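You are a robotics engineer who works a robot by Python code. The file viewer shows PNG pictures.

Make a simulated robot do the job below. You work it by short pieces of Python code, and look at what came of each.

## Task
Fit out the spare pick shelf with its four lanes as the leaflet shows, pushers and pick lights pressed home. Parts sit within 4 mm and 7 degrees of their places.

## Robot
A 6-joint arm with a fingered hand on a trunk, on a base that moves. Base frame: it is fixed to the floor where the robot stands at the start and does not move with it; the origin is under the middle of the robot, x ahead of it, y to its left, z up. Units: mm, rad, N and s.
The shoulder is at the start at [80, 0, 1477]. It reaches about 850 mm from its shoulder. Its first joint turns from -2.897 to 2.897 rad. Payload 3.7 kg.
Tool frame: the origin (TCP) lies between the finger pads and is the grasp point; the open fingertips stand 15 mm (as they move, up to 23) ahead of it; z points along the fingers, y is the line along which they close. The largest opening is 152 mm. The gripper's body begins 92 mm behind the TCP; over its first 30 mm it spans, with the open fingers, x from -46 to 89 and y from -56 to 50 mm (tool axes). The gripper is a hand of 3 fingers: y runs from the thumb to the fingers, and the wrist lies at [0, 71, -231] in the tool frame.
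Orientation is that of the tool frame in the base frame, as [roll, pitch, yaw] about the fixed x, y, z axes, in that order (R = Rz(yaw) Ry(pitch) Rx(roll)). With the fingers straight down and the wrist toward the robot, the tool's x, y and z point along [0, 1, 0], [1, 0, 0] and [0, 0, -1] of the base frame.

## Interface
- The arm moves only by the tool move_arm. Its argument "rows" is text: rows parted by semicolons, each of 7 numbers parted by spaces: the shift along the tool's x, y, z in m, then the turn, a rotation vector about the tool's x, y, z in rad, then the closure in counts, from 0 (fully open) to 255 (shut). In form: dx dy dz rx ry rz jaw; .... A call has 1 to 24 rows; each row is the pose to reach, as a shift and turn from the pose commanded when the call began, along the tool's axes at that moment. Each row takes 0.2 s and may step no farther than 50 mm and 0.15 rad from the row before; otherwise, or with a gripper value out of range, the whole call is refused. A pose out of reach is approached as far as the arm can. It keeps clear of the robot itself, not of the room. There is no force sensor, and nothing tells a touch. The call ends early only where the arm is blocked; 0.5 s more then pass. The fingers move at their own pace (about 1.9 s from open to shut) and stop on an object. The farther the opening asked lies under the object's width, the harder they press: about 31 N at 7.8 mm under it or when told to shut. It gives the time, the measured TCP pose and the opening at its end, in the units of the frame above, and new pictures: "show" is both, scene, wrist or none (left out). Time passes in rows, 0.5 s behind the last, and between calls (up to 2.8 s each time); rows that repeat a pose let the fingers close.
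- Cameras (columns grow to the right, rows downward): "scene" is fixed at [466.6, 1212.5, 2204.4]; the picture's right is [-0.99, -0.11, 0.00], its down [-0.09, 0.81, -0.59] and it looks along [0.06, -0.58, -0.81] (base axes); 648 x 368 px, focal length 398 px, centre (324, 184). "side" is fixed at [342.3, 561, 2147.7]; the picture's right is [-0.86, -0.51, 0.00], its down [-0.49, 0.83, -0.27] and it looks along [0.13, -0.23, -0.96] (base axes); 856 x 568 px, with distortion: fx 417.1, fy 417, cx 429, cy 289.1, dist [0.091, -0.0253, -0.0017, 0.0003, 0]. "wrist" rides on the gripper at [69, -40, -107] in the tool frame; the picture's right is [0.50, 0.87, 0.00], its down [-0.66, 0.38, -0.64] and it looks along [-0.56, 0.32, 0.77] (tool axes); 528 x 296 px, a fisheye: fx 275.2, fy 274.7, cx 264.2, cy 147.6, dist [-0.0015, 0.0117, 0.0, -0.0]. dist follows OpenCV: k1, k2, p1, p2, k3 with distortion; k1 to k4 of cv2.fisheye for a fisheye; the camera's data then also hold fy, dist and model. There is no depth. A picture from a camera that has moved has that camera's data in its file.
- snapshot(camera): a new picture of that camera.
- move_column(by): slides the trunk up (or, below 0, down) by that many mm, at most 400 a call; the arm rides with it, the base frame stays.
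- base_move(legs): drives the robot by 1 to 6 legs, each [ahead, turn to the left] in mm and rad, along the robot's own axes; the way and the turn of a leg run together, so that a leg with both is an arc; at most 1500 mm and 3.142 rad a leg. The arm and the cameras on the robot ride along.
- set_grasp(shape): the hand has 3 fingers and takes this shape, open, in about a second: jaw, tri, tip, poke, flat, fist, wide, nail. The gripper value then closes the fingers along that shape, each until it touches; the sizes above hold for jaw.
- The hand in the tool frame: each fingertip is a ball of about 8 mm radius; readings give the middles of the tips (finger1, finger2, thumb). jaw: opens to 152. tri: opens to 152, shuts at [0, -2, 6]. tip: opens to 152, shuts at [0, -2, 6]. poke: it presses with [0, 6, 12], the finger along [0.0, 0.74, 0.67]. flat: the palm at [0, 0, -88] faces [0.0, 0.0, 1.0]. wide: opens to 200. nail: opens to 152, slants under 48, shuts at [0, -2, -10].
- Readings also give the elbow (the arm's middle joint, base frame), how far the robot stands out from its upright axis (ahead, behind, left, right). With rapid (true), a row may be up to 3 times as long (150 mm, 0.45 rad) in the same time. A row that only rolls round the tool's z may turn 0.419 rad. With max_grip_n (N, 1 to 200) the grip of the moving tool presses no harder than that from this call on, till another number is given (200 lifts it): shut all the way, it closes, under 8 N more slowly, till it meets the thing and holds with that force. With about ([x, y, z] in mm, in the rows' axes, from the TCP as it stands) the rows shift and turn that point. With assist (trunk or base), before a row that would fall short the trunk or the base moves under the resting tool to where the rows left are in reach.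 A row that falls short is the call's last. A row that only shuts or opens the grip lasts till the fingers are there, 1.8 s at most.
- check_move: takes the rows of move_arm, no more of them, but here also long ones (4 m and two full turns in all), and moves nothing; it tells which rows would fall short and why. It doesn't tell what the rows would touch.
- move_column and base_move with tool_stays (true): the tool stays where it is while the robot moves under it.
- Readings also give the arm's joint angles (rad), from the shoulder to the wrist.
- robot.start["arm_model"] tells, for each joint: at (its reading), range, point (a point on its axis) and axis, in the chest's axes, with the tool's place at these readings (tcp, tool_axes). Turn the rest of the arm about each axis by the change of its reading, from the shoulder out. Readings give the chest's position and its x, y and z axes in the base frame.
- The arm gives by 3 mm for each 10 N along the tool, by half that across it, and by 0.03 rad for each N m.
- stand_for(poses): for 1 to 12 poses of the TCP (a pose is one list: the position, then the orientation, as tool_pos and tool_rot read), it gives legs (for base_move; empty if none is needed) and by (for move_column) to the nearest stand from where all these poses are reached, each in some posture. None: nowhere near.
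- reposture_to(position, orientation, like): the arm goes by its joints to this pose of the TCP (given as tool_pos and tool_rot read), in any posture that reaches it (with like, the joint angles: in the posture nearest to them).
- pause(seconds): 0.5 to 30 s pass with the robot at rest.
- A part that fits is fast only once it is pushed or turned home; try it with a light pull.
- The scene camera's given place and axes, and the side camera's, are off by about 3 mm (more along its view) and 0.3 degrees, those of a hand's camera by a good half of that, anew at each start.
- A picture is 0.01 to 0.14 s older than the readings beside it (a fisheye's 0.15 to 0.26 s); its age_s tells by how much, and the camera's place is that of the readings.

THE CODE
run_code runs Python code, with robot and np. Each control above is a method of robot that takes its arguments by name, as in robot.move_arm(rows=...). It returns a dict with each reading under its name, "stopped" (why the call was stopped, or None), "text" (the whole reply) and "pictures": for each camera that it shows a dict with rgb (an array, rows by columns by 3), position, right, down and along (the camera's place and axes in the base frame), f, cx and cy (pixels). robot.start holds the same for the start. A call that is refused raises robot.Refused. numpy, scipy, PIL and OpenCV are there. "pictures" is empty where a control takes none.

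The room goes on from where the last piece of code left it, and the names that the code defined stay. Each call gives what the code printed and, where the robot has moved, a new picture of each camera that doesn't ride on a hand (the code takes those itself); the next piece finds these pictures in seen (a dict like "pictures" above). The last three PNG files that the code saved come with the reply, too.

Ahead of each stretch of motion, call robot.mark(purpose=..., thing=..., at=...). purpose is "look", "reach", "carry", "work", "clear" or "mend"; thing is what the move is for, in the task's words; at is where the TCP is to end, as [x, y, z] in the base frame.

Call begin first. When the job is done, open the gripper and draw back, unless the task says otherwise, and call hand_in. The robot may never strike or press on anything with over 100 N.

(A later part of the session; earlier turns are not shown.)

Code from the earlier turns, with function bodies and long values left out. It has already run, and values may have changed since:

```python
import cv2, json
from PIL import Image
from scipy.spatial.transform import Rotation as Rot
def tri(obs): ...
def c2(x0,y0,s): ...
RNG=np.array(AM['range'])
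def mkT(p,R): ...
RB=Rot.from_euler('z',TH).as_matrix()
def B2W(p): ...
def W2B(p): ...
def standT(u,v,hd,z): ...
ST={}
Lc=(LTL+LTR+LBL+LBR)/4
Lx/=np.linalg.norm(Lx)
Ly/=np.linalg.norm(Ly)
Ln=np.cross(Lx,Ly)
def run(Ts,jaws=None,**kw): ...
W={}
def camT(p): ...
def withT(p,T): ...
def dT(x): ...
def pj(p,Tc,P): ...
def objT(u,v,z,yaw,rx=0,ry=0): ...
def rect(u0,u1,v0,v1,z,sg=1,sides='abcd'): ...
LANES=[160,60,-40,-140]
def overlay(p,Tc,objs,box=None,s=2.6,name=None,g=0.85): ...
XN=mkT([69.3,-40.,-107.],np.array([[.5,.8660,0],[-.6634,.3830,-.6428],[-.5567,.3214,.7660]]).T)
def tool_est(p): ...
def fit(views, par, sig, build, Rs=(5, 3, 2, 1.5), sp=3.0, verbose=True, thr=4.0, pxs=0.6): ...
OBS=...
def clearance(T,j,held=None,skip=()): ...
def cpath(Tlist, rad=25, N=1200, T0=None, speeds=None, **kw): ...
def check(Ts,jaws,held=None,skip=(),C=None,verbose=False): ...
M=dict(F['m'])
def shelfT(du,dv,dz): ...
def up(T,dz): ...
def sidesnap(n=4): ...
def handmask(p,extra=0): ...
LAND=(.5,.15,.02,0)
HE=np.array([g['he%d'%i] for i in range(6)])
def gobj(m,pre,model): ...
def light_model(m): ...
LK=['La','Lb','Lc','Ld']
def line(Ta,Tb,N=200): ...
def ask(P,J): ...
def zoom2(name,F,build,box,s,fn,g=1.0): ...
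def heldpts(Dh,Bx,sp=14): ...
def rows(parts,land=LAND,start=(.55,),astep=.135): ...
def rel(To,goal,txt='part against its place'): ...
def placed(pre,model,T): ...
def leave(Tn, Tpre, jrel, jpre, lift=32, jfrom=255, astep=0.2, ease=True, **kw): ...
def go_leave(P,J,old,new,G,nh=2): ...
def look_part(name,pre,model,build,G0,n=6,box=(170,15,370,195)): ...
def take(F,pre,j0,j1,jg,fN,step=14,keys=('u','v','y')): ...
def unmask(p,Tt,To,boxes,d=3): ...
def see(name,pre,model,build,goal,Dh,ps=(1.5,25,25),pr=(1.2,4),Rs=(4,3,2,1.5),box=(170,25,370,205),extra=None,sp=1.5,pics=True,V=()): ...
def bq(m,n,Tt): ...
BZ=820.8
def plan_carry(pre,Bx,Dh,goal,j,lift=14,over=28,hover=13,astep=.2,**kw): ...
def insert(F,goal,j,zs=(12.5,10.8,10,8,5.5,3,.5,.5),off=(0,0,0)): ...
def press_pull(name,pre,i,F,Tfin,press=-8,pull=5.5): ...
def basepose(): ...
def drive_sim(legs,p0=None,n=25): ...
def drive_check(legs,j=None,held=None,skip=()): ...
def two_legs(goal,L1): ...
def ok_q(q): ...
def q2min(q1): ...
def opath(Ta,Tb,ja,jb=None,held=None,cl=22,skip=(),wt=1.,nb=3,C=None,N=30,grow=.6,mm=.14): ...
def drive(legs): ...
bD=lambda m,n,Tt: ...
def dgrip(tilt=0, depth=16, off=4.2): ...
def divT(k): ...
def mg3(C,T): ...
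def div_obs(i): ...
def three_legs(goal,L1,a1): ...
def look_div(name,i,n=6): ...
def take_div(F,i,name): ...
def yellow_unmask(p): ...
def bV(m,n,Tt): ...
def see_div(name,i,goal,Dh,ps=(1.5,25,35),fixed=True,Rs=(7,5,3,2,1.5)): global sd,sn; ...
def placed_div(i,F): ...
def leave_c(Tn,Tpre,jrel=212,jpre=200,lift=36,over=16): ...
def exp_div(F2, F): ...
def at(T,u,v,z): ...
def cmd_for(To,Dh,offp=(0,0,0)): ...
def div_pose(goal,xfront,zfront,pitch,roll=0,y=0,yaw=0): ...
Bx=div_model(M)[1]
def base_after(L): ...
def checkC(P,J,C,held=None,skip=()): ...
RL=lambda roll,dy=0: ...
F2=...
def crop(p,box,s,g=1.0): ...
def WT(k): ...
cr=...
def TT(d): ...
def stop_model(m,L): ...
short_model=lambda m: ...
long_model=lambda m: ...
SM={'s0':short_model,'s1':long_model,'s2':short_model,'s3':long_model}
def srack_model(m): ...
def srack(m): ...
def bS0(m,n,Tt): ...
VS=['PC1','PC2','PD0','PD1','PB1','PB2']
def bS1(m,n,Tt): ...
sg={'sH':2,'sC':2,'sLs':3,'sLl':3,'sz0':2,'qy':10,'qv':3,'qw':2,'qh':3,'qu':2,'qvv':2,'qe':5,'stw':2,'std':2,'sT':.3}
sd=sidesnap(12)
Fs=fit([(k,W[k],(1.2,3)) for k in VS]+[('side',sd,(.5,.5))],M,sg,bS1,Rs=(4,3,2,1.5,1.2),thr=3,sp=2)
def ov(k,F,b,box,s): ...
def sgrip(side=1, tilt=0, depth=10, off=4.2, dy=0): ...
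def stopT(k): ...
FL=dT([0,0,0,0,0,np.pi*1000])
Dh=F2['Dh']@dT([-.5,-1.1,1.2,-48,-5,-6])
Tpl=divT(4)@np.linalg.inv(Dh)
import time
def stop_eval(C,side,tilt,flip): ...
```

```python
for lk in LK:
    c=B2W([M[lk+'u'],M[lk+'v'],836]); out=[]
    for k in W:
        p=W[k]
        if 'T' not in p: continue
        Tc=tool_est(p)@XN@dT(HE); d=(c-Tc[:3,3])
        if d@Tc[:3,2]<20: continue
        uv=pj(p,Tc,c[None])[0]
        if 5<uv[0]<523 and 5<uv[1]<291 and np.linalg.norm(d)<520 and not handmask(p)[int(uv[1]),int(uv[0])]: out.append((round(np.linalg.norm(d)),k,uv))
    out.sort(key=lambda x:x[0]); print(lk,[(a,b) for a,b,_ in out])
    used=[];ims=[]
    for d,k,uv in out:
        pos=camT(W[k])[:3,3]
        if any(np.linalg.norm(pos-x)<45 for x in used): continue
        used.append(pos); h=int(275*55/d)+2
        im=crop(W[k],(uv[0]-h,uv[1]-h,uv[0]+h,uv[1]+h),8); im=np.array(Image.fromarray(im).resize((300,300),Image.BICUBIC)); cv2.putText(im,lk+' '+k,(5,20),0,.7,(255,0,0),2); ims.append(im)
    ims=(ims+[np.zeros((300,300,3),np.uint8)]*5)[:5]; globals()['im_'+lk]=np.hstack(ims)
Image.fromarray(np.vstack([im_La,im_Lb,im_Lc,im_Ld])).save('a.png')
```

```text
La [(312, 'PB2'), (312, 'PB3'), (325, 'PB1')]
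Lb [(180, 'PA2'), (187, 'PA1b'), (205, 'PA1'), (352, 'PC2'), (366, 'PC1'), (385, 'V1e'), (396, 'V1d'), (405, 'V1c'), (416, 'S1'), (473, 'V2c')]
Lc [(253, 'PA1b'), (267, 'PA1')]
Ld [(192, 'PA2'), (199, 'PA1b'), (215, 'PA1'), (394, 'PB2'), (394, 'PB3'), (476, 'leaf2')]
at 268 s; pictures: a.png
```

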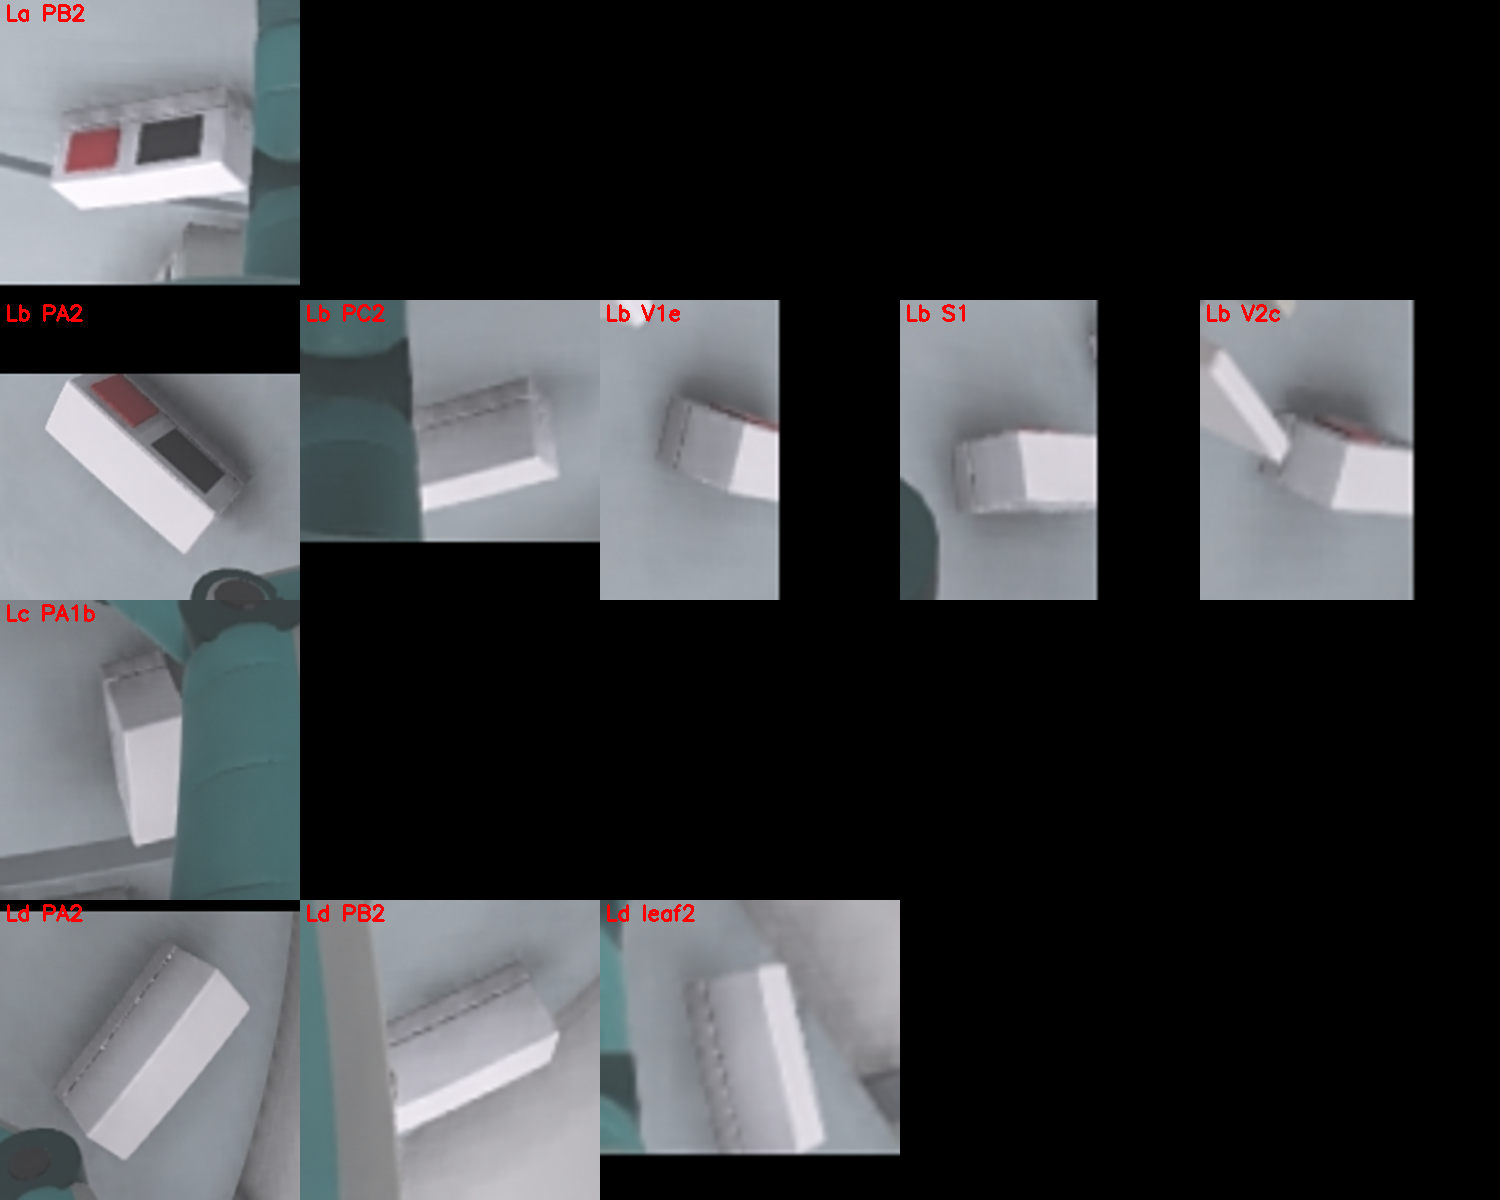

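```python
if M['Lcy']<1000: M['Lcy']+=np.pi*1000
def lgrip(side=1,lean=0,tilt=0,depth=11,dy=0):  # tool in the light's frame; side=+1: thumb on the display side; lean>0: the hand leans to the display side
    R=np.array([[0,side,0],[side,0,0],[0,0,-1.]]); R=Rot.from_rotvec([0,-np.radians(lean),0]).as_matrix()@Rot.from_rotvec([np.radians(tilt),0,0]).as_matrix()@R
    return mkT(np.array([side*6.3,dy,M['lH']-depth])-R[:,2]*6,R)
def lightT(k): return shelfT(M['lu'],LANES[k],M['lz'])
print(W2B(lgrip(1,10)[:3,2]@RB.T))
for nm,(u,v,hd) in dict(B=(367,36,0),B2=(367,10,0),B3=(330,5,-20),B4=(305,0,-40),A=(188,-2,91),A2=(150,-40,45),A3=(170,-60,0),A4=(100,-100,0)).items():
    print(nm,u,v,hd)
    for cz in(1478,1400):
        C=standT(u,v,hd,cz)
        for lean in(10,):
          for tilt in(-12,0,12):
            a=[min(mg3(C,up(gobj(M,k,light_model)[0]@lgrip(1,lean,tilt),z)) for z in(0,35)) for k in LK]
            b=[min(mg3(C,up(lightT(k)@lgrip(1,lean,tilt),z)) for z in(-8,35)) for k in range(4)]
            print('   ',cz,lean,tilt,'pick',np.round(a,2),'place',np.round(b,2))
print(LK)
```

```text
[ 1.73648178e-01  5.80656720e-19 -9.84807753e-01]
B 367 36 0
    1478 10 -12 pick [-0.02  0.51 -1.   -1.  ] place [0.36 0.25 0.23 0.  ]
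    1478 10 0 pick [-0.03  0.36 -1.   -1.  ] place [ 0.44  0.37  0.17 -0.19]
    1478 10 12 pick [-0.02  0.24 -1.   -1.  ] place [ 0.57  0.34  0.01 -0.63]
    1400 10 -12 pick [-0.32  0.27 -1.    0.19] place [ 0.12  0.   -0.02 -0.  ]
    1400 10 0 pick [-0.33  0.36 -1.    0.25] place [ 0.19  0.11  0.14 -0.21]
    1400 10 12 pick [-0.33  0.24  0.5   0.11] place [ 0.31  0.28  0.   -0.67]
B2 367 10 0
    1478 10 -12 pick [-0.06  0.44 -1.   -1.  ] place [-1.    0.27  0.22  0.09]
    1478 10 0 pick [-0.07  0.32 -1.   -1.  ] place [ 0.48  0.37  0.26 -0.09]
    1478 10 12 pick [-0.07  0.22 -1.   -1.  ] place [ 0.59  0.42  0.1  -0.35]
    1400 10 -12 pick [-0.36  0.3  -1.    0.25] place [ 0.18  0.02 -0.03  0.03]
    1400 10 0 pick [-0.37  0.33  0.3   0.3 ] place [ 0.23  0.12  0.12 -0.09]
    1400 10 12 pick [-0.37  0.22  0.62  0.25] place [ 0.34  0.28  0.1  -0.37]
B3 330 5 -20
    1478 10 -12 pick [-0.07  0.51 -1.   -1.  ] place [-1.    0.26  0.15  0.1 ]
    1478 10 0 pick [-0.07  0.41 -1.   -1.  ] place [ 0.3   0.34  0.21 -0.02]
    1478 10 12 pick [-0.07  0.32 -1.   -1.  ] place [ 0.58  0.34  0.1  -0.12]
    1400 10 -12 pick [-0.37  0.38 -1.    0.36] place [ 0.23  0.   -0.09 -0.11]
    1400 10 0 pick [-0.37  0.41 -1.   -0.02] place [ 0.24  0.09  0.03 -0.02]
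    1400 10 12 pick [-0.36  0.32  0.39 -1.  ] place [ 0.32  0.22  0.1  -0.13]
B4 305 0 -40
    1478 10 -12 pick [-0.05  0.57 -1.   -1.  ] place [-1.    0.28  0.12 -0.07]
    1478 10 0 pick [-0.05  0.52 -1.   -1.  ] place [-1.    0.33  0.07 -0.15]
    1478 10 12 pick [-0.04  0.47 -1.   -1.  ] place [ 0.44  0.22 -0.07 -0.13]
    1400 10 -12 pick [-0.35  0.43 -1.   -1.  ] place [-1.    0.01 -0.13 -0.2 ]
    1400 10 0 pick [-0.35  0.44 -1.   -1.  ] place [ 0.28  0.08 -0.03 -0.15]
    1400 10 12 pick [-0.34  0.44 -1.   -1.  ] place [ 0.33  0.19 -0.06 -0.13]
A 188 -2 91
    1478 10 -12 pick [-1 -1 -1 -1] place [-1.   -0.04 -0.17 -0.23]
    1478 10 0 pick [-1 -1 -1 -1] place [ 0.18  0.   -0.12 -0.2 ]
    1478 10 12 pick [-1 -1 -1 -1] place [ 0.23  0.07 -0.07 -0.19]
    1400 10 -12 pick [-1 -1 -1 -1] place [-0.11 -0.31 -0.45 -0.52]
    1400 10 0 pick [-1 -1 -1 -1] place [-0.08 -0.26 -0.4  -0.5 ]
    1400 10 12 pick [-1.    0.06 -1.   -1.  ] place [-0.02 -0.18 -0.34 -0.48]
A2 150 -40 45
    1478 10 -12 pick [-1 -1 -1 -1] place [-1.    0.08 -0.09 -0.19]
    1478 10 0 pick [-1 -1 -1 -1] place [-1.    0.11 -0.04 -0.14]
    1478 10 12 pick [-1 -1 -1 -1] place [ 0.36  0.18  0.03 -0.11]
    1400 10 -12 pick [-1 -1 -1 -1] place [ 0.08 -0.2  -0.36 -0.48]
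    1400 10 0 pick [-1.   0.2 -1.  -1. ] place [ 0.05 -0.15 -0.3  -0.43]
    1400 10 12 pick [-1.    0.56 -1.   -1.  ] place [ 0.1  -0.07 -0.23 -0.39]
A3 170 -60 0
    1478 10 -12 pick [-1 -1 -1 -1] place [-1.   -1.    0.03 -0.1 ]
    1478 10 0 pick [-1.    0.18 -1.   -1.  ] place [-1.    0.27  0.09 -0.03]
    1478 10 12 pick [-1.    0.45 -1.   -1.  ] place [-1.    0.33  0.18  0.05]
    1400 10 -12 pick [-0.09  0.47 -1.   -1.  ] place [-1.   -0.02 -0.23 -0.37]
    1400 10 0 pick [-0.12  0.44 -1.   -1.  ] place [ 0.01  0.   -0.16 -0.29]
    1400 10 12 pick [-0.12  0.43 -1.   -1.  ] place [ 0.29  0.08 -0.07 -0.21]
A4 100 -100 0
    1478 10 -12 pick [-1 -1 -1 -1] place [-1.   -1.    0.14 -0.07]
    1478 10 0 pick [-1 -1 -1 -1] place [-1.   -1.    0.14 -0.03]
    1478 10 12 pick [-1 -1 -1 -1] place [-1.    0.23  0.19  0.03]
    1400 10 -12 pick [-1 -1 -1 -1] place [-1.   -1.   -0.16 -0.34]
    1400 10 0 pick [-1 -1 -1 -1] place [-1.    0.12 -0.13 -0.29]
    1400 10 12 pick [ 0.07  0.31 -1.   -1.  ] place [-1.    0.14 -0.06 -0.22]
['La', 'Lb', 'Lc', 'Ld']
at 268 s; pictures: none, as the robot has not moved
```

```python
def shT(us,vs,hd,cz): return standT(us-80*np.cos(np.radians(hd)),vs-80*np.sin(np.radians(hd)),hd,cz)
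t0=time.time(); mg3(ST['C'],ST['T']); print(time.time()-t0); print(RNG.round(2))
def stand_ok(us,vs,hd):
    h=np.radians(hd); bu,bv=us-80*np.cos(h),vs-80*np.sin(h)
    col=max(bu+x*np.cos(h)-y*np.sin(h) for x in(-65,-265) for y in(-115,115))
    return col<=342-25 and min(np.hypot(bu-377,bv+304),np.hypot(bu-377,bv-905))>=312
CZ=(1478,1430,1380,1330); TL=(-18,-9,0,9,18); LEAN=8
PICKS={(k,tl):[up(gobj(M,k,light_model)[0]@lgrip(1,LEAN,tl),z) for z in(0,35)] for k in LK for tl in TL}
PLACES={(k,tl):[up(lightT(k)@lgrip(1,LEAN,tl),z) for z in(-8,30)] for k in range(4) for tl in TL}
RES={}
t0=time.time()
for us in range(110,480,40):
    for vs in range(-290,200,40):
        hds=[h for h in(0,-20,20,-40,40,-60,60,90,-90) if stand_ok(us,vs,h)]
        if not hds: continue
        hd=hds[0]; Cs={cz:shT(us,vs,hd,cz) for cz in CZ}
        pk={key:max((min(mg3(Cs[cz],T) for T in Ts),cz) for cz in CZ) for key,Ts in PICKS.items()}
        pl={key:max((min(mg3(Cs[cz],T) for T in Ts),cz) for cz in CZ[:2]) for key,Ts in PLACES.items()}
        RES[us,vs,hd]=(pk,pl)
print(time.time()-t0)
for key,(pk,pl) in RES.items():
    s=''
    for k in LK:
        s+=' '+k[1]+':'+''.join(str(j) if max(min(pk[k,tl][0],pl[j,tl][0]) for tl in TL)>.1 else '.' for j in range(4))
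    if any(c.isdigit() for c in s): print(key,s)
```

```text
0.0022721290588378906
[[-2.86  2.86]
 [-1.15  2.16]
 [ 0.    0.  ]
 [ 0.03  2.57]
 [-2.86  2.86]
 [-2.01  0.96]
 [-3.    3.  ]]
4.222233057022095
(110, -290, 0)  a:...3 b:.... c:.... d:....
(110, -250, 0)  a:...3 b:.... c:.... d:....
(150, -250, -20)  a:...3 b:.... c:.... d:....
(150, -210, 0)  a:.... b:..23 c:.... d:....
(150, -170, 0)  a:.... b:..23 c:.... d:....
(150, -130, 0)  a:.... b:.12. c:.... d:....
(150, -90, 0)  a:.... b:.12. c:.... d:....
(150, -50, 0)  a:.... b:.12. c:.... d:....
(150, -10, 0)  a:.... b:01.. c:.... d:....
(150, 30, 0)  a:.... b:01.. c:.... d:....
(150, 70, 0)  a:.... b:0... c:.... d:....
(150, 110, 0)  a:.... b:0... c:.... d:....
(190, -130, 0)  a:.123 b:.123 c:.... d:....
(190, -90, 0)  a:.... b:.12. c:.... d:....
(190, -50, 0)  a:.... b:012. c:.... d:....
(190, -10, 0)  a:.... b:01.. c:.... d:....
(190, 30, 0)  a:.... b:01.. c:.... d:....
(190, 70, 0)  a:.... b:01.. c:.... d:....
(190, 110, 0)  a:.... b:0... c:.... d:....
(190, 150, 0)  a:.... b:0... c:.... d:....
(230, -90, -20)  a:.... b:.12. c:.... d:....
(230, -50, 0)  a:.... b:012. c:.... d:....
(230, -10, 0)  a:.... b:012. c:.... d:....
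(230, 30, 0)  a:.... b:01.. c:.... d:....
(230, 70, 0)  a:.... b:01.. c:.... d:....
(230, 110, 0)  a:.... b:0... c:.... d:....
(230, 150, 0)  a:.... b:0... c:.... d:....
(230, 190, 0)  a:.... b:0... c:.... d:....
(270, -90, -40)  a:0123 b:0123 c:.... d:....
(270, -50, 0)  a:.... b:012. c:.... d:....
(270, -10, 0)  a:.... b:012. c:.... d:....
(270, 30, 0)  a:.... b:012. c:.... d:....
(270, 70, 0)  a:.... b:01.. c:.... d:....
(270, 110, 0)  a:.... b:01.. c:.... d:....
(270, 150, 0)  a:.... b:0... c:.... d:....
(270, 190, 0)  a:.... b:0... c:.... d:....
(310, -50, -20)  a:.... b:0123 c:.... d:....
(310, -10, 0)  a:.... b:012. c:.... d:....
(310, 30, 0)  a:.... b:012. c:.... d:....
(310, 70, 0)  a:.... b:01.. c:.... d:....
(310, 110, 0)  a:.... b:01.. c:.... d:....
(310, 150, 0)  a:.... b:01.. c:.... d:....
(310, 190, 0)  a:.... b:0... c:.... d:....
(350, -50, -40)  a:.... b:012. c:01.. d:.12.
(350, -10, 0)  a:.... b:0123 c:012. d:01..
(350, 30, 0)  a:.... b:012. c:.... d:....
(350, 70, 0)  a:.... b:012. c:.... d:....
(350, 110, 0)  a:.... b:01.. c:.... d:....
(350, 150, 0)  a:.... b:01.. c:.... d:....
(350, 190, 0)  a:.... b:01.. c:.... d:....
(390, -10, -20)  a:.... b:0123 c:012. d:0123
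(390, 30, 0)  a:.... b:0123 c:012. d:0123
(390, 70, 0)  a:.... b:012. c:01.. d:012.
(390, 110, 0)  a:.... b:012. c:.... d:....
(390, 150, 0)  a:.... b:01.. c:.... d:....
(390, 190, 0)  a:.... b:01.. c:.... d:....
(430, 30, 0)  a:.... b:0123 c:012. d:0123
(430, 70, 0)  a:.... b:012. c:012. d:012.
(430, 110, 0)  a:.... b:012. c:01.. d:01..
(430, 150, 0)  a:.... b:012. c:0... d:....
(430, 190, 0)  a:.... b:01.. c:.... d:....
at 268 s; pictures: none, as the robot has not moved
```

```python
for us,vs,hd in[(430,30,0),(447,10,0),(410,5,0),(390,-10,-20),(350,-10,0)]:
    C=shT(us,vs,hd,1478); print((us,vs,hd),stand_ok(us,vs,hd))
    for side in(1,-1):
        for tilt in(-18,-9,0,9,18):
            a,b=stop_eval(C,side,tilt,0); print('  side',side,'tilt',tilt,'pick',a,'place',b)
print(Lc,Lx,Ly,Ln,W2B(Lc))
```

```text
(430, 30, 0) True
  side 1 tilt -18 pick [0.32 0.35 0.28 0.18] place [ 0.12 -0.02 -0.13 -0.19]
  side 1 tilt -9 pick [0.38 0.28 0.18 0.11] place [ 0.18  0.03 -0.06 -0.13]
  side 1 tilt 0 pick [0.26 0.18 0.1  0.04] place [ 0.22  0.1   0.03 -0.07]
  side 1 tilt 9 pick [ 0.17  0.1   0.03 -0.02] place [ 0.3   0.2   0.13 -0.17]
  side 1 tilt 18 pick [ 0.11  0.04 -0.01 -0.05] place [ 0.4   0.32  0.09 -0.29]
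  side -1 tilt -18 pick [-0.08 -0.01  0.18  0.28] place [ 0.13 -0.02 -0.12 -0.19]
  side -1 tilt -9 pick [0.02 0.16 0.3  0.39] place [ 0.19  0.03 -0.05 -0.32]
  side -1 tilt 0 pick [0.09 0.17 0.26 0.35] place [ 0.23  0.11 -0.02 -0.42]
  side -1 tilt 9 pick [0.03 0.09 0.17 0.25] place [ 0.3   0.21 -0.23 -0.51]
  side -1 tilt 18 pick [-0.01  0.04  0.1   0.18] place [ 0.4   0.11 -0.35 -0.56]
(447, 10, 0) True
  side 1 tilt -18 pick [0.26 0.28 0.3  0.19] place [-1.    0.03 -0.08 -0.13]
  side 1 tilt -9 pick [0.36 0.31 0.21 0.11] place [ 0.25  0.08 -0.   -0.05]
  side 1 tilt 0 pick [0.3  0.2  0.11 0.04] place [0.28 0.15 0.09 0.04]
  side 1 tilt 9 pick [ 0.2   0.11  0.04 -0.03] place [ 0.35  0.25  0.2  -0.08]
  side 1 tilt 18 pick [ 0.12  0.05 -0.02 -0.07] place [ 0.45  0.37  0.17 -0.24]
  side -1 tilt -18 pick [-0.1  -0.16  0.02  0.17] place [-1.   -0.01 -0.14 -0.22]
  side -1 tilt -9 pick [-0.01 -0.01  0.19  0.28] place [ 0.22  0.03 -0.08 -0.24]
  side -1 tilt 0 pick [0.04 0.12 0.21 0.31] place [ 0.24  0.1  -0.01 -0.33]
  side -1 tilt 9 pick [-0.02  0.04  0.12  0.2 ] place [ 0.31  0.19 -0.17 -0.42]
  side -1 tilt 18 pick [-0.06 -0.01  0.05  0.13] place [ 0.4   0.12 -0.27 -0.49]
(410, 5, 0) True
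  side 1 tilt -18 pick [0.27 0.28 0.19 0.1 ] place [-1.   -0.01 -0.14 -0.23]
  side 1 tilt -9 pick [0.32 0.21 0.11 0.04] place [ 0.23  0.03 -0.08 -0.17]
  side 1 tilt 0 pick [ 0.21  0.12  0.04 -0.03] place [ 0.25  0.09 -0.   -0.11]
  side 1 tilt 9 pick [ 0.12  0.04 -0.03 -0.08] place [ 0.31  0.18  0.09 -0.07]
  side 1 tilt 18 pick [ 0.05 -0.02 -0.07 -0.11] place [ 0.39  0.29  0.18 -0.19]
  side -1 tilt -18 pick [-0.17 -0.02  0.15  0.25] place [-1.    0.05 -0.06 -0.11]
  side -1 tilt -9 pick [-0.05  0.15  0.26  0.35] place [ 0.27  0.09  0.01 -0.1 ]
  side -1 tilt 0 pick [0.11 0.2  0.3  0.4 ] place [ 0.3   0.17  0.11 -0.33]
  side -1 tilt 9 pick [0.03 0.11 0.19 0.28] place [ 0.37  0.27  0.04 -0.48]
  side -1 tilt 18 pick [-0.02  0.04  0.12  0.2 ] place [ 0.46  0.3  -0.16 -0.57]
(390, -10, -20) True
  side 1 tilt -18 pick [0.13 0.13 0.12 0.04] place [-1.   -0.   -0.16 -0.27]
  side 1 tilt -9 pick [ 0.25  0.14  0.05 -0.02] place [-1.    0.03 -0.11 -0.21]
  side 1 tilt 0 pick [ 0.15  0.06 -0.02 -0.07] place [ 0.26  0.08 -0.03 -0.15]
  side 1 tilt 9 pick [ 0.06 -0.01 -0.07 -0.12] place [ 0.31  0.16  0.05 -0.11]
  side 1 tilt 18 pick [ 0.   -0.06 -0.12 -0.15] place [ 0.39  0.26  0.14 -0.09]
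  side -1 tilt -18 pick [0.16 0.21 0.2  0.15] place [-1.    0.1  -0.01 -0.14]
  side -1 tilt -9 pick [0.24 0.31 0.3  0.26] place [ 0.28  0.14  0.05 -0.24]
  side -1 tilt 0 pick [0.14 0.24 0.35 0.38] place [ 0.35  0.22 -0.06 -0.35]
  side -1 tilt 9 pick [0.06 0.14 0.24 0.33] place [ 0.42  0.12 -0.17 -0.47]
  side -1 tilt 18 pick [-0.01  0.07  0.15  0.24] place [ 0.31  0.02 -0.27 -0.57]
(350, -10, 0) True
  side 1 tilt -18 pick [ 0.23  0.12  0.04 -0.02] place [-1.   -0.03 -0.21 -0.34]
  side 1 tilt -9 pick [ 0.14  0.05 -0.02 -0.07] place [-1.   -0.01 -0.17 -0.3 ]
  side 1 tilt 0 pick [ 0.06 -0.02 -0.07 -0.11] place [ 0.24  0.03 -0.11 -0.25]
  side 1 tilt 9 pick [-0.01 -0.07 -0.12 -0.15] place [ 0.27  0.1  -0.04 -0.22]
  side 1 tilt 18 pick [-0.06 -0.12 -0.15 -0.16] place [ 0.34  0.18  0.03 -0.2 ]
  side -1 tilt -18 pick [0.04 0.17 0.21 0.23] place [-1.    0.16  0.08  0.08]
  side -1 tilt -9 pick [0.16 0.27 0.32 0.35] place [0.29 0.21 0.16 0.2 ]
  side -1 tilt 0 pick [0.24 0.35 0.42 0.45] place [0.41 0.29 0.27 0.1 ]
  side -1 tilt 9 pick [0.14 0.24 0.33 0.42] place [ 0.48  0.4   0.28 -0.01]
  side -1 tilt 18 pick [0.07 0.15 0.24 0.33] place [ 0.58  0.47  0.18 -0.11]
[887.55   53.375 963.875] [-0.35187421 -0.9360432   0.00276971] [-0.44242535  0.15469996 -0.88336161] [ 0.82643615 -0.31205756 -0.46856417] [861.44448618 220.24370672 963.875     ]
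at 268 s; pictures: none, as the robot has not moved
```

```python
SP={(k,tl):[up(gobj(M,k,SM[k])[0]@sgrip(1,tl),z) for z in(0,22)] for k in SM for tl in(-12,-6,0,6,12)}
SQ={(k,tl):[up(stopT(k)@sgrip(1,tl),z) for z in(0,22)] for k in range(4) for tl in(-12,-6,0,6,12)}
for us,vs,hd in[(430,10,0),(447,10,0),(455,8,0),(460,10,0),(460,30,0),(447,30,0),(440,-5,-10),(450,20,8)]:
    C=shT(us,vs,hd,1478); a={key:min(mg3(C,T) for T in Ts) for key,Ts in SP.items()}; b={key:min(mg3(C,T) for T in Ts) for key,Ts in SQ.items()}
    pair=lambda s,l:max((round(float(min(a[s,tl],b[l,tl])),2),tl) for tl in(-12,-6,0,6,12))
    print((us,vs,hd),stand_ok(us,vs,hd),'s0>0',pair('s0',0),'s2>2',pair('s2',2),'| s2>0',pair('s2',0),'s0>2',pair('s0',2),'| s1>1',pair('s1',1),'s3>3',pair('s3',3),'| s3>1',pair('s3',1),'s1>3',pair('s1',3))
    for k in LK:
        out=[]
        for j in range(4):
            best=(-9,)
            for cz in(1478,1440,1400):
                C=shT(us,vs,hd,cz)
                for tl in(-18,-9,0,9,18):
                    g=lgrip(1,8,tl); m_=min([mg3(C,up(gobj(M,k,light_model)[0]@g,z)) for z in(0,12)]+[mg3(C,up(lightT(j)@g,z)) for z in(-8,20)])
                    best=max(best,(round(float(m_),2),cz,tl))
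            out.append(best)
        print('    ',k,out)
```

```text
(430, 10, 0) True s0>0 (0.31, 0) s2>2 (0.1, 0) | s2>0 (0.25, -12) s0>2 (0.19, 12) | s1>1 (0.17, 0) s3>3 (0.01, 0) | s3>1 (0.11, -6) s1>3 (0.01, 0)
     La [(0.06, 1478, 18), (0.06, 1478, 18), (0.06, 1478, 18), (0.05, 1478, -18)]
     Lb [(0.36, 1478, 0), (0.36, 1478, 0), (0.32, 1478, 0), (0.18, 1478, -18)]
     Lc [(0.43, 1400, 18), (0.4, 1400, 18), (0.22, 1400, 9), (0.02, 1400, 0)]
     Ld [(0.25, 1400, 0), (0.19, 1400, 9), (0.19, 1400, 9), (0.14, 1440, -9)]
(447, 10, 0) True s0>0 (0.33, 0) s2>2 (0.14, 0) | s2>0 (0.29, -12) s0>2 (0.22, 12) | s1>1 (0.2, 0) s3>3 (0.07, 0) | s3>1 (0.14, -6) s1>3 (0.07, 0)
     La [(0.04, 1478, 18), (0.04, 1478, 18), (0.04, 1478, 18), (0.03, 1478, -18)]
     Lb [(0.37, 1440, -9), (0.33, 1478, -9), (0.3, 1478, -9), (0.2, 1478, -18)]
     Lc [(0.5, 1440, 18), (0.37, 1400, 18), (0.17, 1400, 0), (-0.06, 1400, 0)]
     Ld [(0.35, 1400, 9), (0.29, 1440, 0), (0.28, 1440, 0), (0.11, 1440, -18)]
(455, 8, 0) True s0>0 (0.35, 0) s2>2 (0.16, 0) | s2>0 (0.31, -12) s0>2 (0.24, 12) | s1>1 (0.22, 0) s3>3 (0.08, 0) | s3>1 (0.15, -6) s1>3 (0.08, 0)
     La [(0.02, 1478, 18), (0.02, 1478, 18), (0.02, 1478, 18), (0.02, 1478, -18)]
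     Lb [(0.38, 1440, -9), (0.35, 1478, -9), (0.31, 1478, -9), (0.19, 1478, -18)]
     Lc [(0.57, 1440, 18), (0.42, 1440, 9), (0.18, 1400, 0), (-0.08, 1400, 0)]
     Ld [(0.38, 1440, 0), (0.31, 1440, 0), (0.26, 1440, 0), (0.14, 1440, -18)]
(460, 10, 0) True s0>0 (0.35, 0) s2>2 (0.18, 0) | s2>0 (0.32, -12) s0>2 (0.26, 6) | s1>1 (0.23, 0) s3>3 (0.08, 0) | s3>1 (0.17, -6) s1>3 (0.08, 0)
     La [(0.02, 1478, 18), (0.02, 1478, 18), (0.02, 1478, -18), (0.02, 1478, -18)]
     Lb [(0.37, 1440, -9), (0.35, 1478, -9), (0.32, 1478, -9), (0.17, 1478, -18)]
     Lc [(0.6, 1440, 18), (0.44, 1440, 9), (0.19, 1400, 0), (-0.02, 1400, -9)]
     Ld [(0.36, 1440, 0), (0.32, 1440, 0), (0.25, 1440, 0), (0.15, 1440, -18)]
(460, 30, 0) True s0>0 (0.32, 6) s2>2 (0.17, 0) | s2>0 (0.27, -6) s0>2 (0.24, 6) | s1>1 (0.23, 6) s3>3 (0.08, -6) | s3>1 (0.16, -6) s1>3 (0.08, -6)
     La [(0.08, 1478, 18), (0.08, 1478, 18), (0.06, 1478, -18), (0.06, 1478, -18)]
     Lb [(0.43, 1478, -9), (0.34, 1478, -9), (0.3, 1478, -9), (0.1, 1478, -18)]
     Lc [(0.52, 1440, 18), (0.32, 1440, 9), (0.18, 1400, 0), (-0.22, 1400, 0)]
     Ld [(0.33, 1400, 9), (0.31, 1440, 0), (0.21, 1440, -9), (0.09, 1440, -18)]
(447, 30, 0) True s0>0 (0.3, 0) s2>2 (0.14, 6) | s2>0 (0.26, -12) s0>2 (0.2, 6) | s1>1 (0.21, 6) s3>3 (0.02, -6) | s3>1 (0.13, -6) s1>3 (0.02, -6)
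     La [(0.1, 1478, 18), (0.1, 1478, 18), (0.07, 1478, -18), (0.07, 1478, -18)]
     Lb [(0.44, 1478, -9), (0.34, 1478, 0), (0.3, 1478, -9), (0.14, 1478, -18)]
     Lc [(0.45, 1400, 18), (0.3, 1440, 18), (0.18, 1400, 0), (-0.13, 1400, 0)]
     Ld [(0.33, 1400, 9), (0.28, 1400, 9), (0.2, 1440, 0), (0.11, 1440, -18)]
(440, -5, -10) False s0>0 (0.35, -6) s2>2 (0.13, 0) | s2>0 (0.2, -6) s0>2 (0.2, 12) | s1>1 (0.21, 0) s3>3 (0.06, 0) | s3>1 (0.12, -12) s1>3 (0.08, 6)
     La [(0.01, 1478, 18), (0.01, 1478, 18), (0.01, 1478, 18), (0.01, 1478, -18)]
     Lb [(0.39, 1440, -9), (0.34, 1478, -9), (0.28, 1478, -9), (0.16, 1478, -18)]
     Lc [(0.51, 1440, 18), (0.34, 1440, 9), (0.14, 1400, 0), (-0.08, 1400, 0)]
     Ld [(0.36, 1400, 9), (0.28, 1400, 9), (0.24, 1440, 0), (0.08, 1440, -18)]
(450, 20, 8) False s0>0 (0.32, 0) s2>2 (0.15, 0) | s2>0 (0.29, -12) s0>2 (0.22, 6) | s1>1 (0.21, 6) s3>3 (0.04, -6) | s3>1 (0.15, -6) s1>3 (0.04, -6)
     La [(0.06, 1478, 18), (0.06, 1478, 18), (0.06, 1478, 18), (0.05, 1478, -18)]
     Lb [(0.36, 1478, 0), (0.36, 1478, 0), (0.32, 1478, 0), (0.25, 1478, -18)]
     Lc [(0.48, 1440, 18), (0.41, 1440, 18), (0.2, 1440, 9), (-0.03, 1400, 0)]
     Ld [(0.34, 1400, 9), (0.3, 1440, 0), (0.31, 1440, 0), (0.13, 1440, -18)]
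at 268 s; pictures: none, as the robot has not moved
```

```python
OBS.pop('d0',None); goal=divT(4); HP=heldpts(Dh,Bx); L=-234
print({k:v for k,v in ST['r'].items() if 'out' in k or 'stands' in k})
Th=goal@dT([-1.,-2.3,0,0,0,0])@np.linalg.inv(Dh); Tb=up(Th,66); Tc_=up(Th,33.5)
T0=ST['cmd'].copy(); ax=F2['To'][:3,2]
# rise, straighten up and move out to the shelf's depth before the base backs
Tl=mkT(T0[:3,3]+B2W([22,-8,118]),Th[:3,:3])
P0=cpath([mkT(T0[:3,3]+ax*26,T0[:3,:3]),Tl],rad=10,speeds=[16,42],land=(.5,.15)); check(P0[2:],255,HP)
C2=base_after(L); Sh=C2@np.linalg.inv(ST['C']); print(W2B((Sh@Tl)[:3,3]),min(clearance(mkT(Tl[:3,3]+f*Sh[:3,3],Tl[:3,:3]),255,HP) for f in np.linspace(0,1,20)))
D=opath(Sh@Tl,Tb,255,held=HP,C=C2,grow=.35,cl=20,mm=.14)
P=rows([(D,46),(line(Tb,Tc_),22)],astep=.14); checkC(P,255,C2,HP)
```

```text
{"joints allow a turn about the tool's z of": [0.175, -0.349], 'stands out': [579.0, 268.0, 304.0, 403.0]}
rows 4 margin 0.72 dq 0.42 clear 41 bar1@0
[551.5784409  520.77373014 993.07449845] (np.float64(58.18327362569709), 'd4')
0 [ 569.  503. 1000.] tilt 16 m 0.76 [ 0.77  0.54  1.23  0.35 -1.08  2.24] 46 d4
1 [ 596.  468. 1011.] tilt 13 m 0.81 [ 0.88  0.55  1.26  0.44 -1.2   2.16] 29 pC
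2 [ 617.  428. 1017.] tilt 11 m 0.71 [ 0.99  0.56  1.28  0.52 -1.3   2.08] 20 pC
3 [ 633.  385. 1018.] tilt 10 m 0.62 [ 1.08  0.54  1.32  0.56 -1.38  2.  ] 32 pC
4 [ 645.  340. 1015.] tilt 10 m 0.55 [ 1.17  0.51  1.36  0.58 -1.45  1.93] 20 pB
5 [ 653.  295. 1013.] tilt 11 m 0.49 [ 1.26  0.48  1.41  0.59 -1.52  1.86] 26 pB
6 [ 660.  250. 1014.] tilt 13 m 0.43 [ 1.35  0.46  1.46  0.59 -1.58  1.79] 23 pD_
7 [ 664.  204. 1016.] tilt 14 m 0.37 [ 1.43  0.43  1.51  0.59 -1.64  1.72] 28 pD_
8 [ 662.  159. 1016.] tilt 16 m 0.32 [ 1.53  0.39  1.57  0.6  -1.69  1.64] 29 pA
9 [ 649.  115. 1009.] tilt 17 m 0.28 [ 1.64  0.34  1.63  0.64 -1.73  1.55] 20 pA
10 [622.  84. 991.] tilt 17 m 0.26 [ 1.75  0.25  1.69  0.7  -1.75  1.46] 29 pA
11 [585.  66. 970.] tilt 18 m 0.26 [ 1.86  0.14  1.73  0.78 -1.74  1.37] 42 back
12 [578.  64. 948.] tilt 18 m 0.31 [ 1.88  0.11  1.68  0.79 -1.7   1.31] 21 back
13 [578.  64. 937.] tilt 18 m 0.34 [ 1.88  0.11  1.64  0.78 -1.67  1.28] 10 back
14 [578.  64. 934.] tilt 18 m 0.35 [ 1.88  0.11  1.63  0.78 -1.66  1.27] 7 back
15 [578.  64. 933.] tilt 18 m 0.35 [ 1.88  0.11  1.63  0.78 -1.66  1.27] 7 back
16 [578.  64. 933.] tilt 18 m 0.35 [ 1.88  0.11  1.63  0.78 -1.66  1.27] 7 back
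at 268 s; pictures: none, as the robot has not moved
```

```python
Tl=mkT(T0[:3,3]+B2W([30,-8,128]),Th[:3,:3])
P0=cpath([mkT(T0[:3,3]+ax*26,T0[:3,:3]),Tl],rad=10,speeds=[14,34],land=(.5,.15)); check(P0[2:],255,HP)
robot.mark(purpose='carry',thing='divider',at=Tc_[:3,3].round().tolist())
run(P0,255); O=drive_check([[L,0]],held=HP); drive([[L,0]])
P=cpath([up(Th,107),up(Th,55),Tc_],rad=[38,0],speeds=[46,36,20],land=LAND); mm,cl=check(P,255,HP); t=ask(P,255)
print([(round(a),b) for a,b in[clearance(T,255,HP) for T in P]])
if 'every row is in reach' in t and cl>4:
    run(P,255); F=see_div('V0c',0,goal,Dh,ps=(2,30,40))
```

```text
rows 5 margin 0.73 dq 0.38 clear 30 bar1@0
t 269.7 at [ 556.7  758.4 1000.8] meas-cmd [ 0.5  3.3 -1.8] [-2.  1. -3.] open 3.6 chest 1478.7
ends [188.4   3.9] 91.0 column to bench edge 34 base centre to leg 361 hand 66 d4
t 271.3 stopped None tcpB [ 559.6  516.7 1004.2] rot [-3.11, -0.31, -0.198] open 3.6 q [0.712, 0.553, 0.0, 1.196, 0.291, -1.023, 2.278]
  tips [[5.1, 2.0, 4.6], [-5.5, 3.1, 5.2], [-0.5, -11.1, 4.9]] base [187.6   1.4] 91.2 chest z 1478.3
rows 16 margin 0.21 dq 0.17 clear 7 back@13
every row is in reach
fingertips at the last pose, as now bent (base frame): [[586.0, -46.0, 928.0], [577.0, -44.0, 925.0], [584.0, -31.0, 927.0]]
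[(46, 'd4'), (18, 'pC'), (21, 'pC'), (22, 'pB'), (18, 'pB'), (28, 'pD_'), (19, 'pD_'), (35, 'pA'), (20, 'pA'), (35, 'pA'), (46, 'pA'), (20, 'back'), (10, 'back'), (7, 'back'), (7, 'back'), (7, 'back')]
t 274.5 at [577.5  70.3 933. ] meas-cmd [-0.7  5.8 -0.4] [-1.  2. -3.] open 3.6 chest 1478.0
d0u=581.98(0.74) d0v=74.58(0.25) d0z=883.77(0.66) d0y=-0.77(2.59) d0ry=9.09(8.91) d0rx=13.60(3.47)
   V0c n 1492 med 0.27 corr [ 1.5  0.1 -0.5 -0.9  4.2 -4.1]
   side n 2236 med 0.21 corr [-0.   0.2  0.  -0.2 -0.1 -0.2]
   scene n 1484 med 0.30 corr [ 0.   0.1  0.  -0.   0.1 -0.1]
part against its place mm [ 2.06  3.26 33.67] mrad [13.6  9.1  1.4]
slip in hand mm [ 2.48 -0.22 -0.63] mrad [17.4 12.1 -0.8]
true-cmd (array([0.45, 5.96, 0.8 ]), array([-3.8, -3. ,  2.1]))
bottom at the front and back comb [-113.9    3.1   34.7] [116.1   3.4  32.6]
at 275 s; pictures: scene, side, a.png, b.png
```

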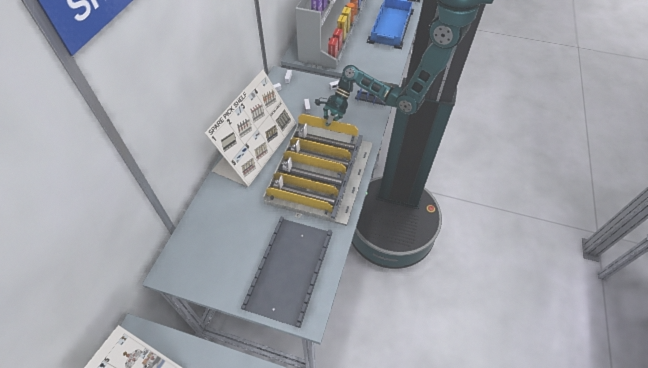

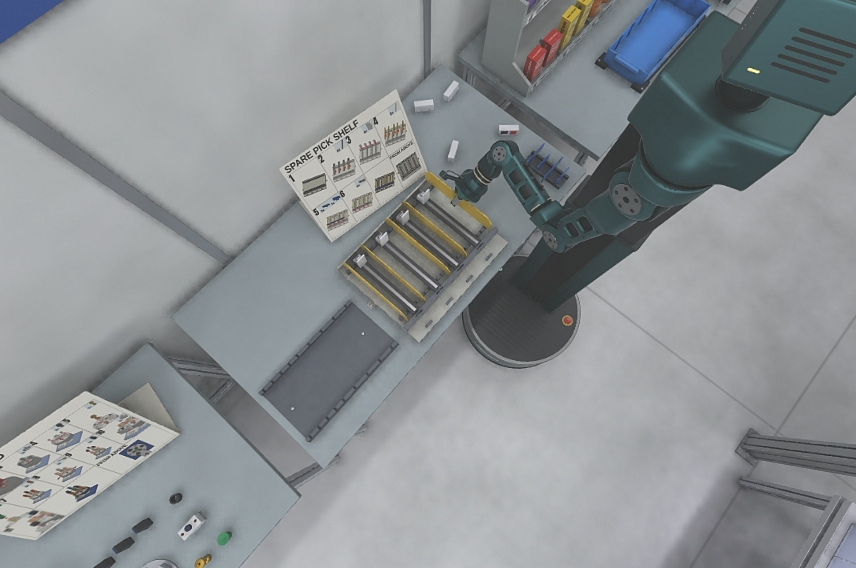

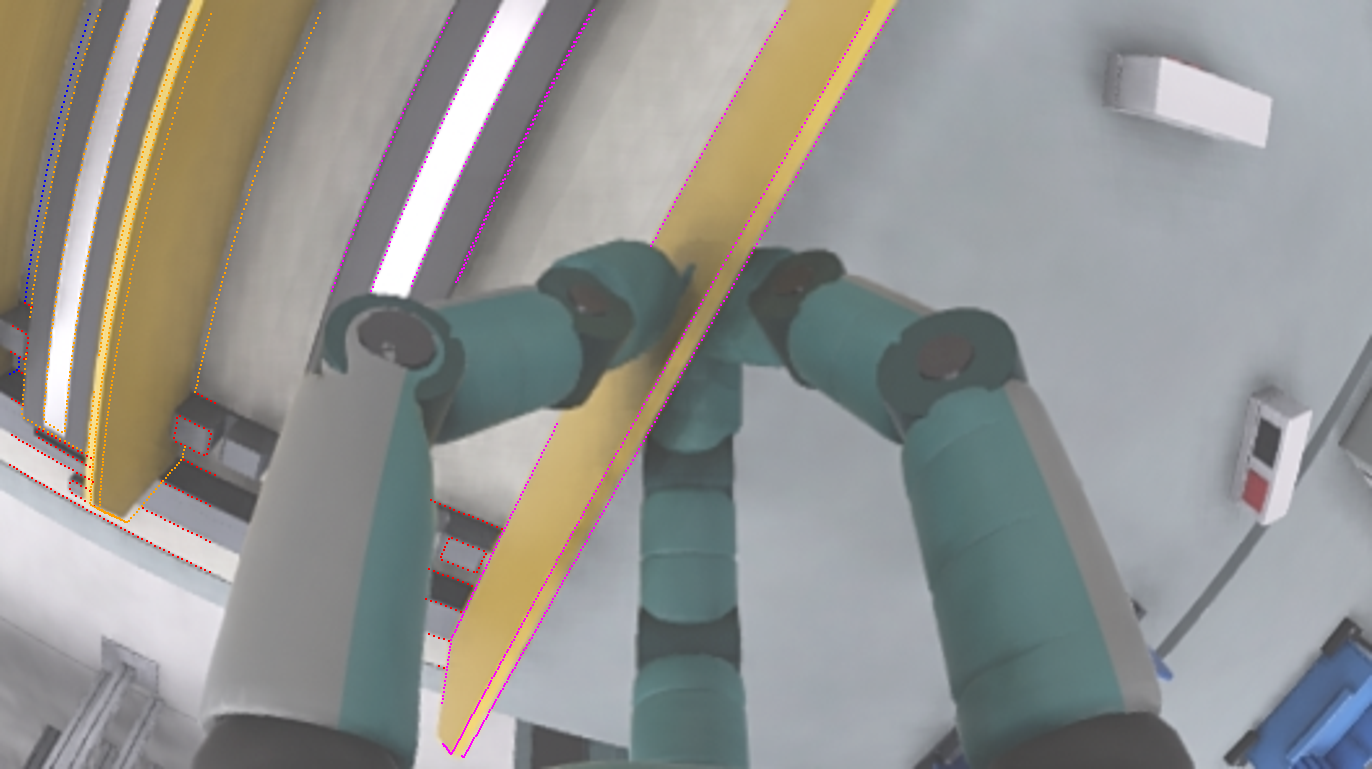

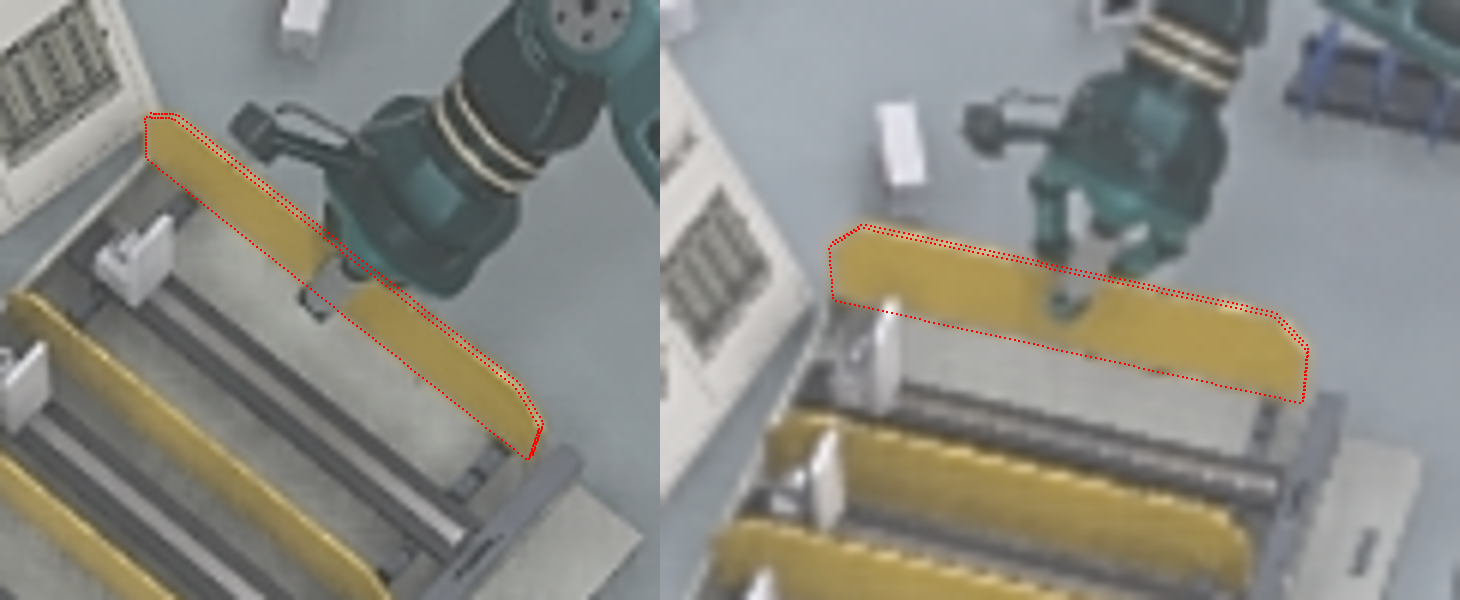

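```python
Dh0=Dh.copy(); Dh=F['Dh']; Tfin=insert(F,goal,255,zs=(31.5,27.5,23,20.8,20.8),off=(-1.6,.5,0))
F=see_div('V0d',0,goal,Dh,ps=(1.5,15,15))
zoom2('V0d',F,bV,(130,190,250,296),6,'c.png')
```

```text
t 275.6 at [575.3  67.5 918.7] meas-cmd [ 1.2  5.1 -1.9] [-2. -5.  1.] open 3.6 chest 1478.0
d0u=579.78(0.63) d0v=71.88(0.26) d0z=871.74(0.67) d0y=-5.36(2.50) d0ry=-0.99(7.74) d0rx=1.05(3.38)
   V0d n 1443 med 0.24 corr [ 1.6 -1.  -2.7  0.5  3.4  0.5]
   side n 2239 med 0.21 corr [-0.   0.2  0.1 -0.2 -0.1 -0.2]
   scene n 1449 med 0.30 corr [ 0.   0.1  0.  -0.   0.  -0.1]
part against its place mm [-0.14  0.55 21.64] mrad [ 1.1 -1.  -3.2]
slip in hand mm [0.81 0.07 0.4 ] mrad [-0.7  3.8 -0.7]
true-cmd (array([0.86, 5.86, 1.2 ]), array([-2.1, -7.7, -0.4]))
bottom at the front and back comb [-116.1    0.9   21.5] [113.9   0.2  21.7]
at 276 s; pictures: scene, side, a.png, b.png, c.png
```

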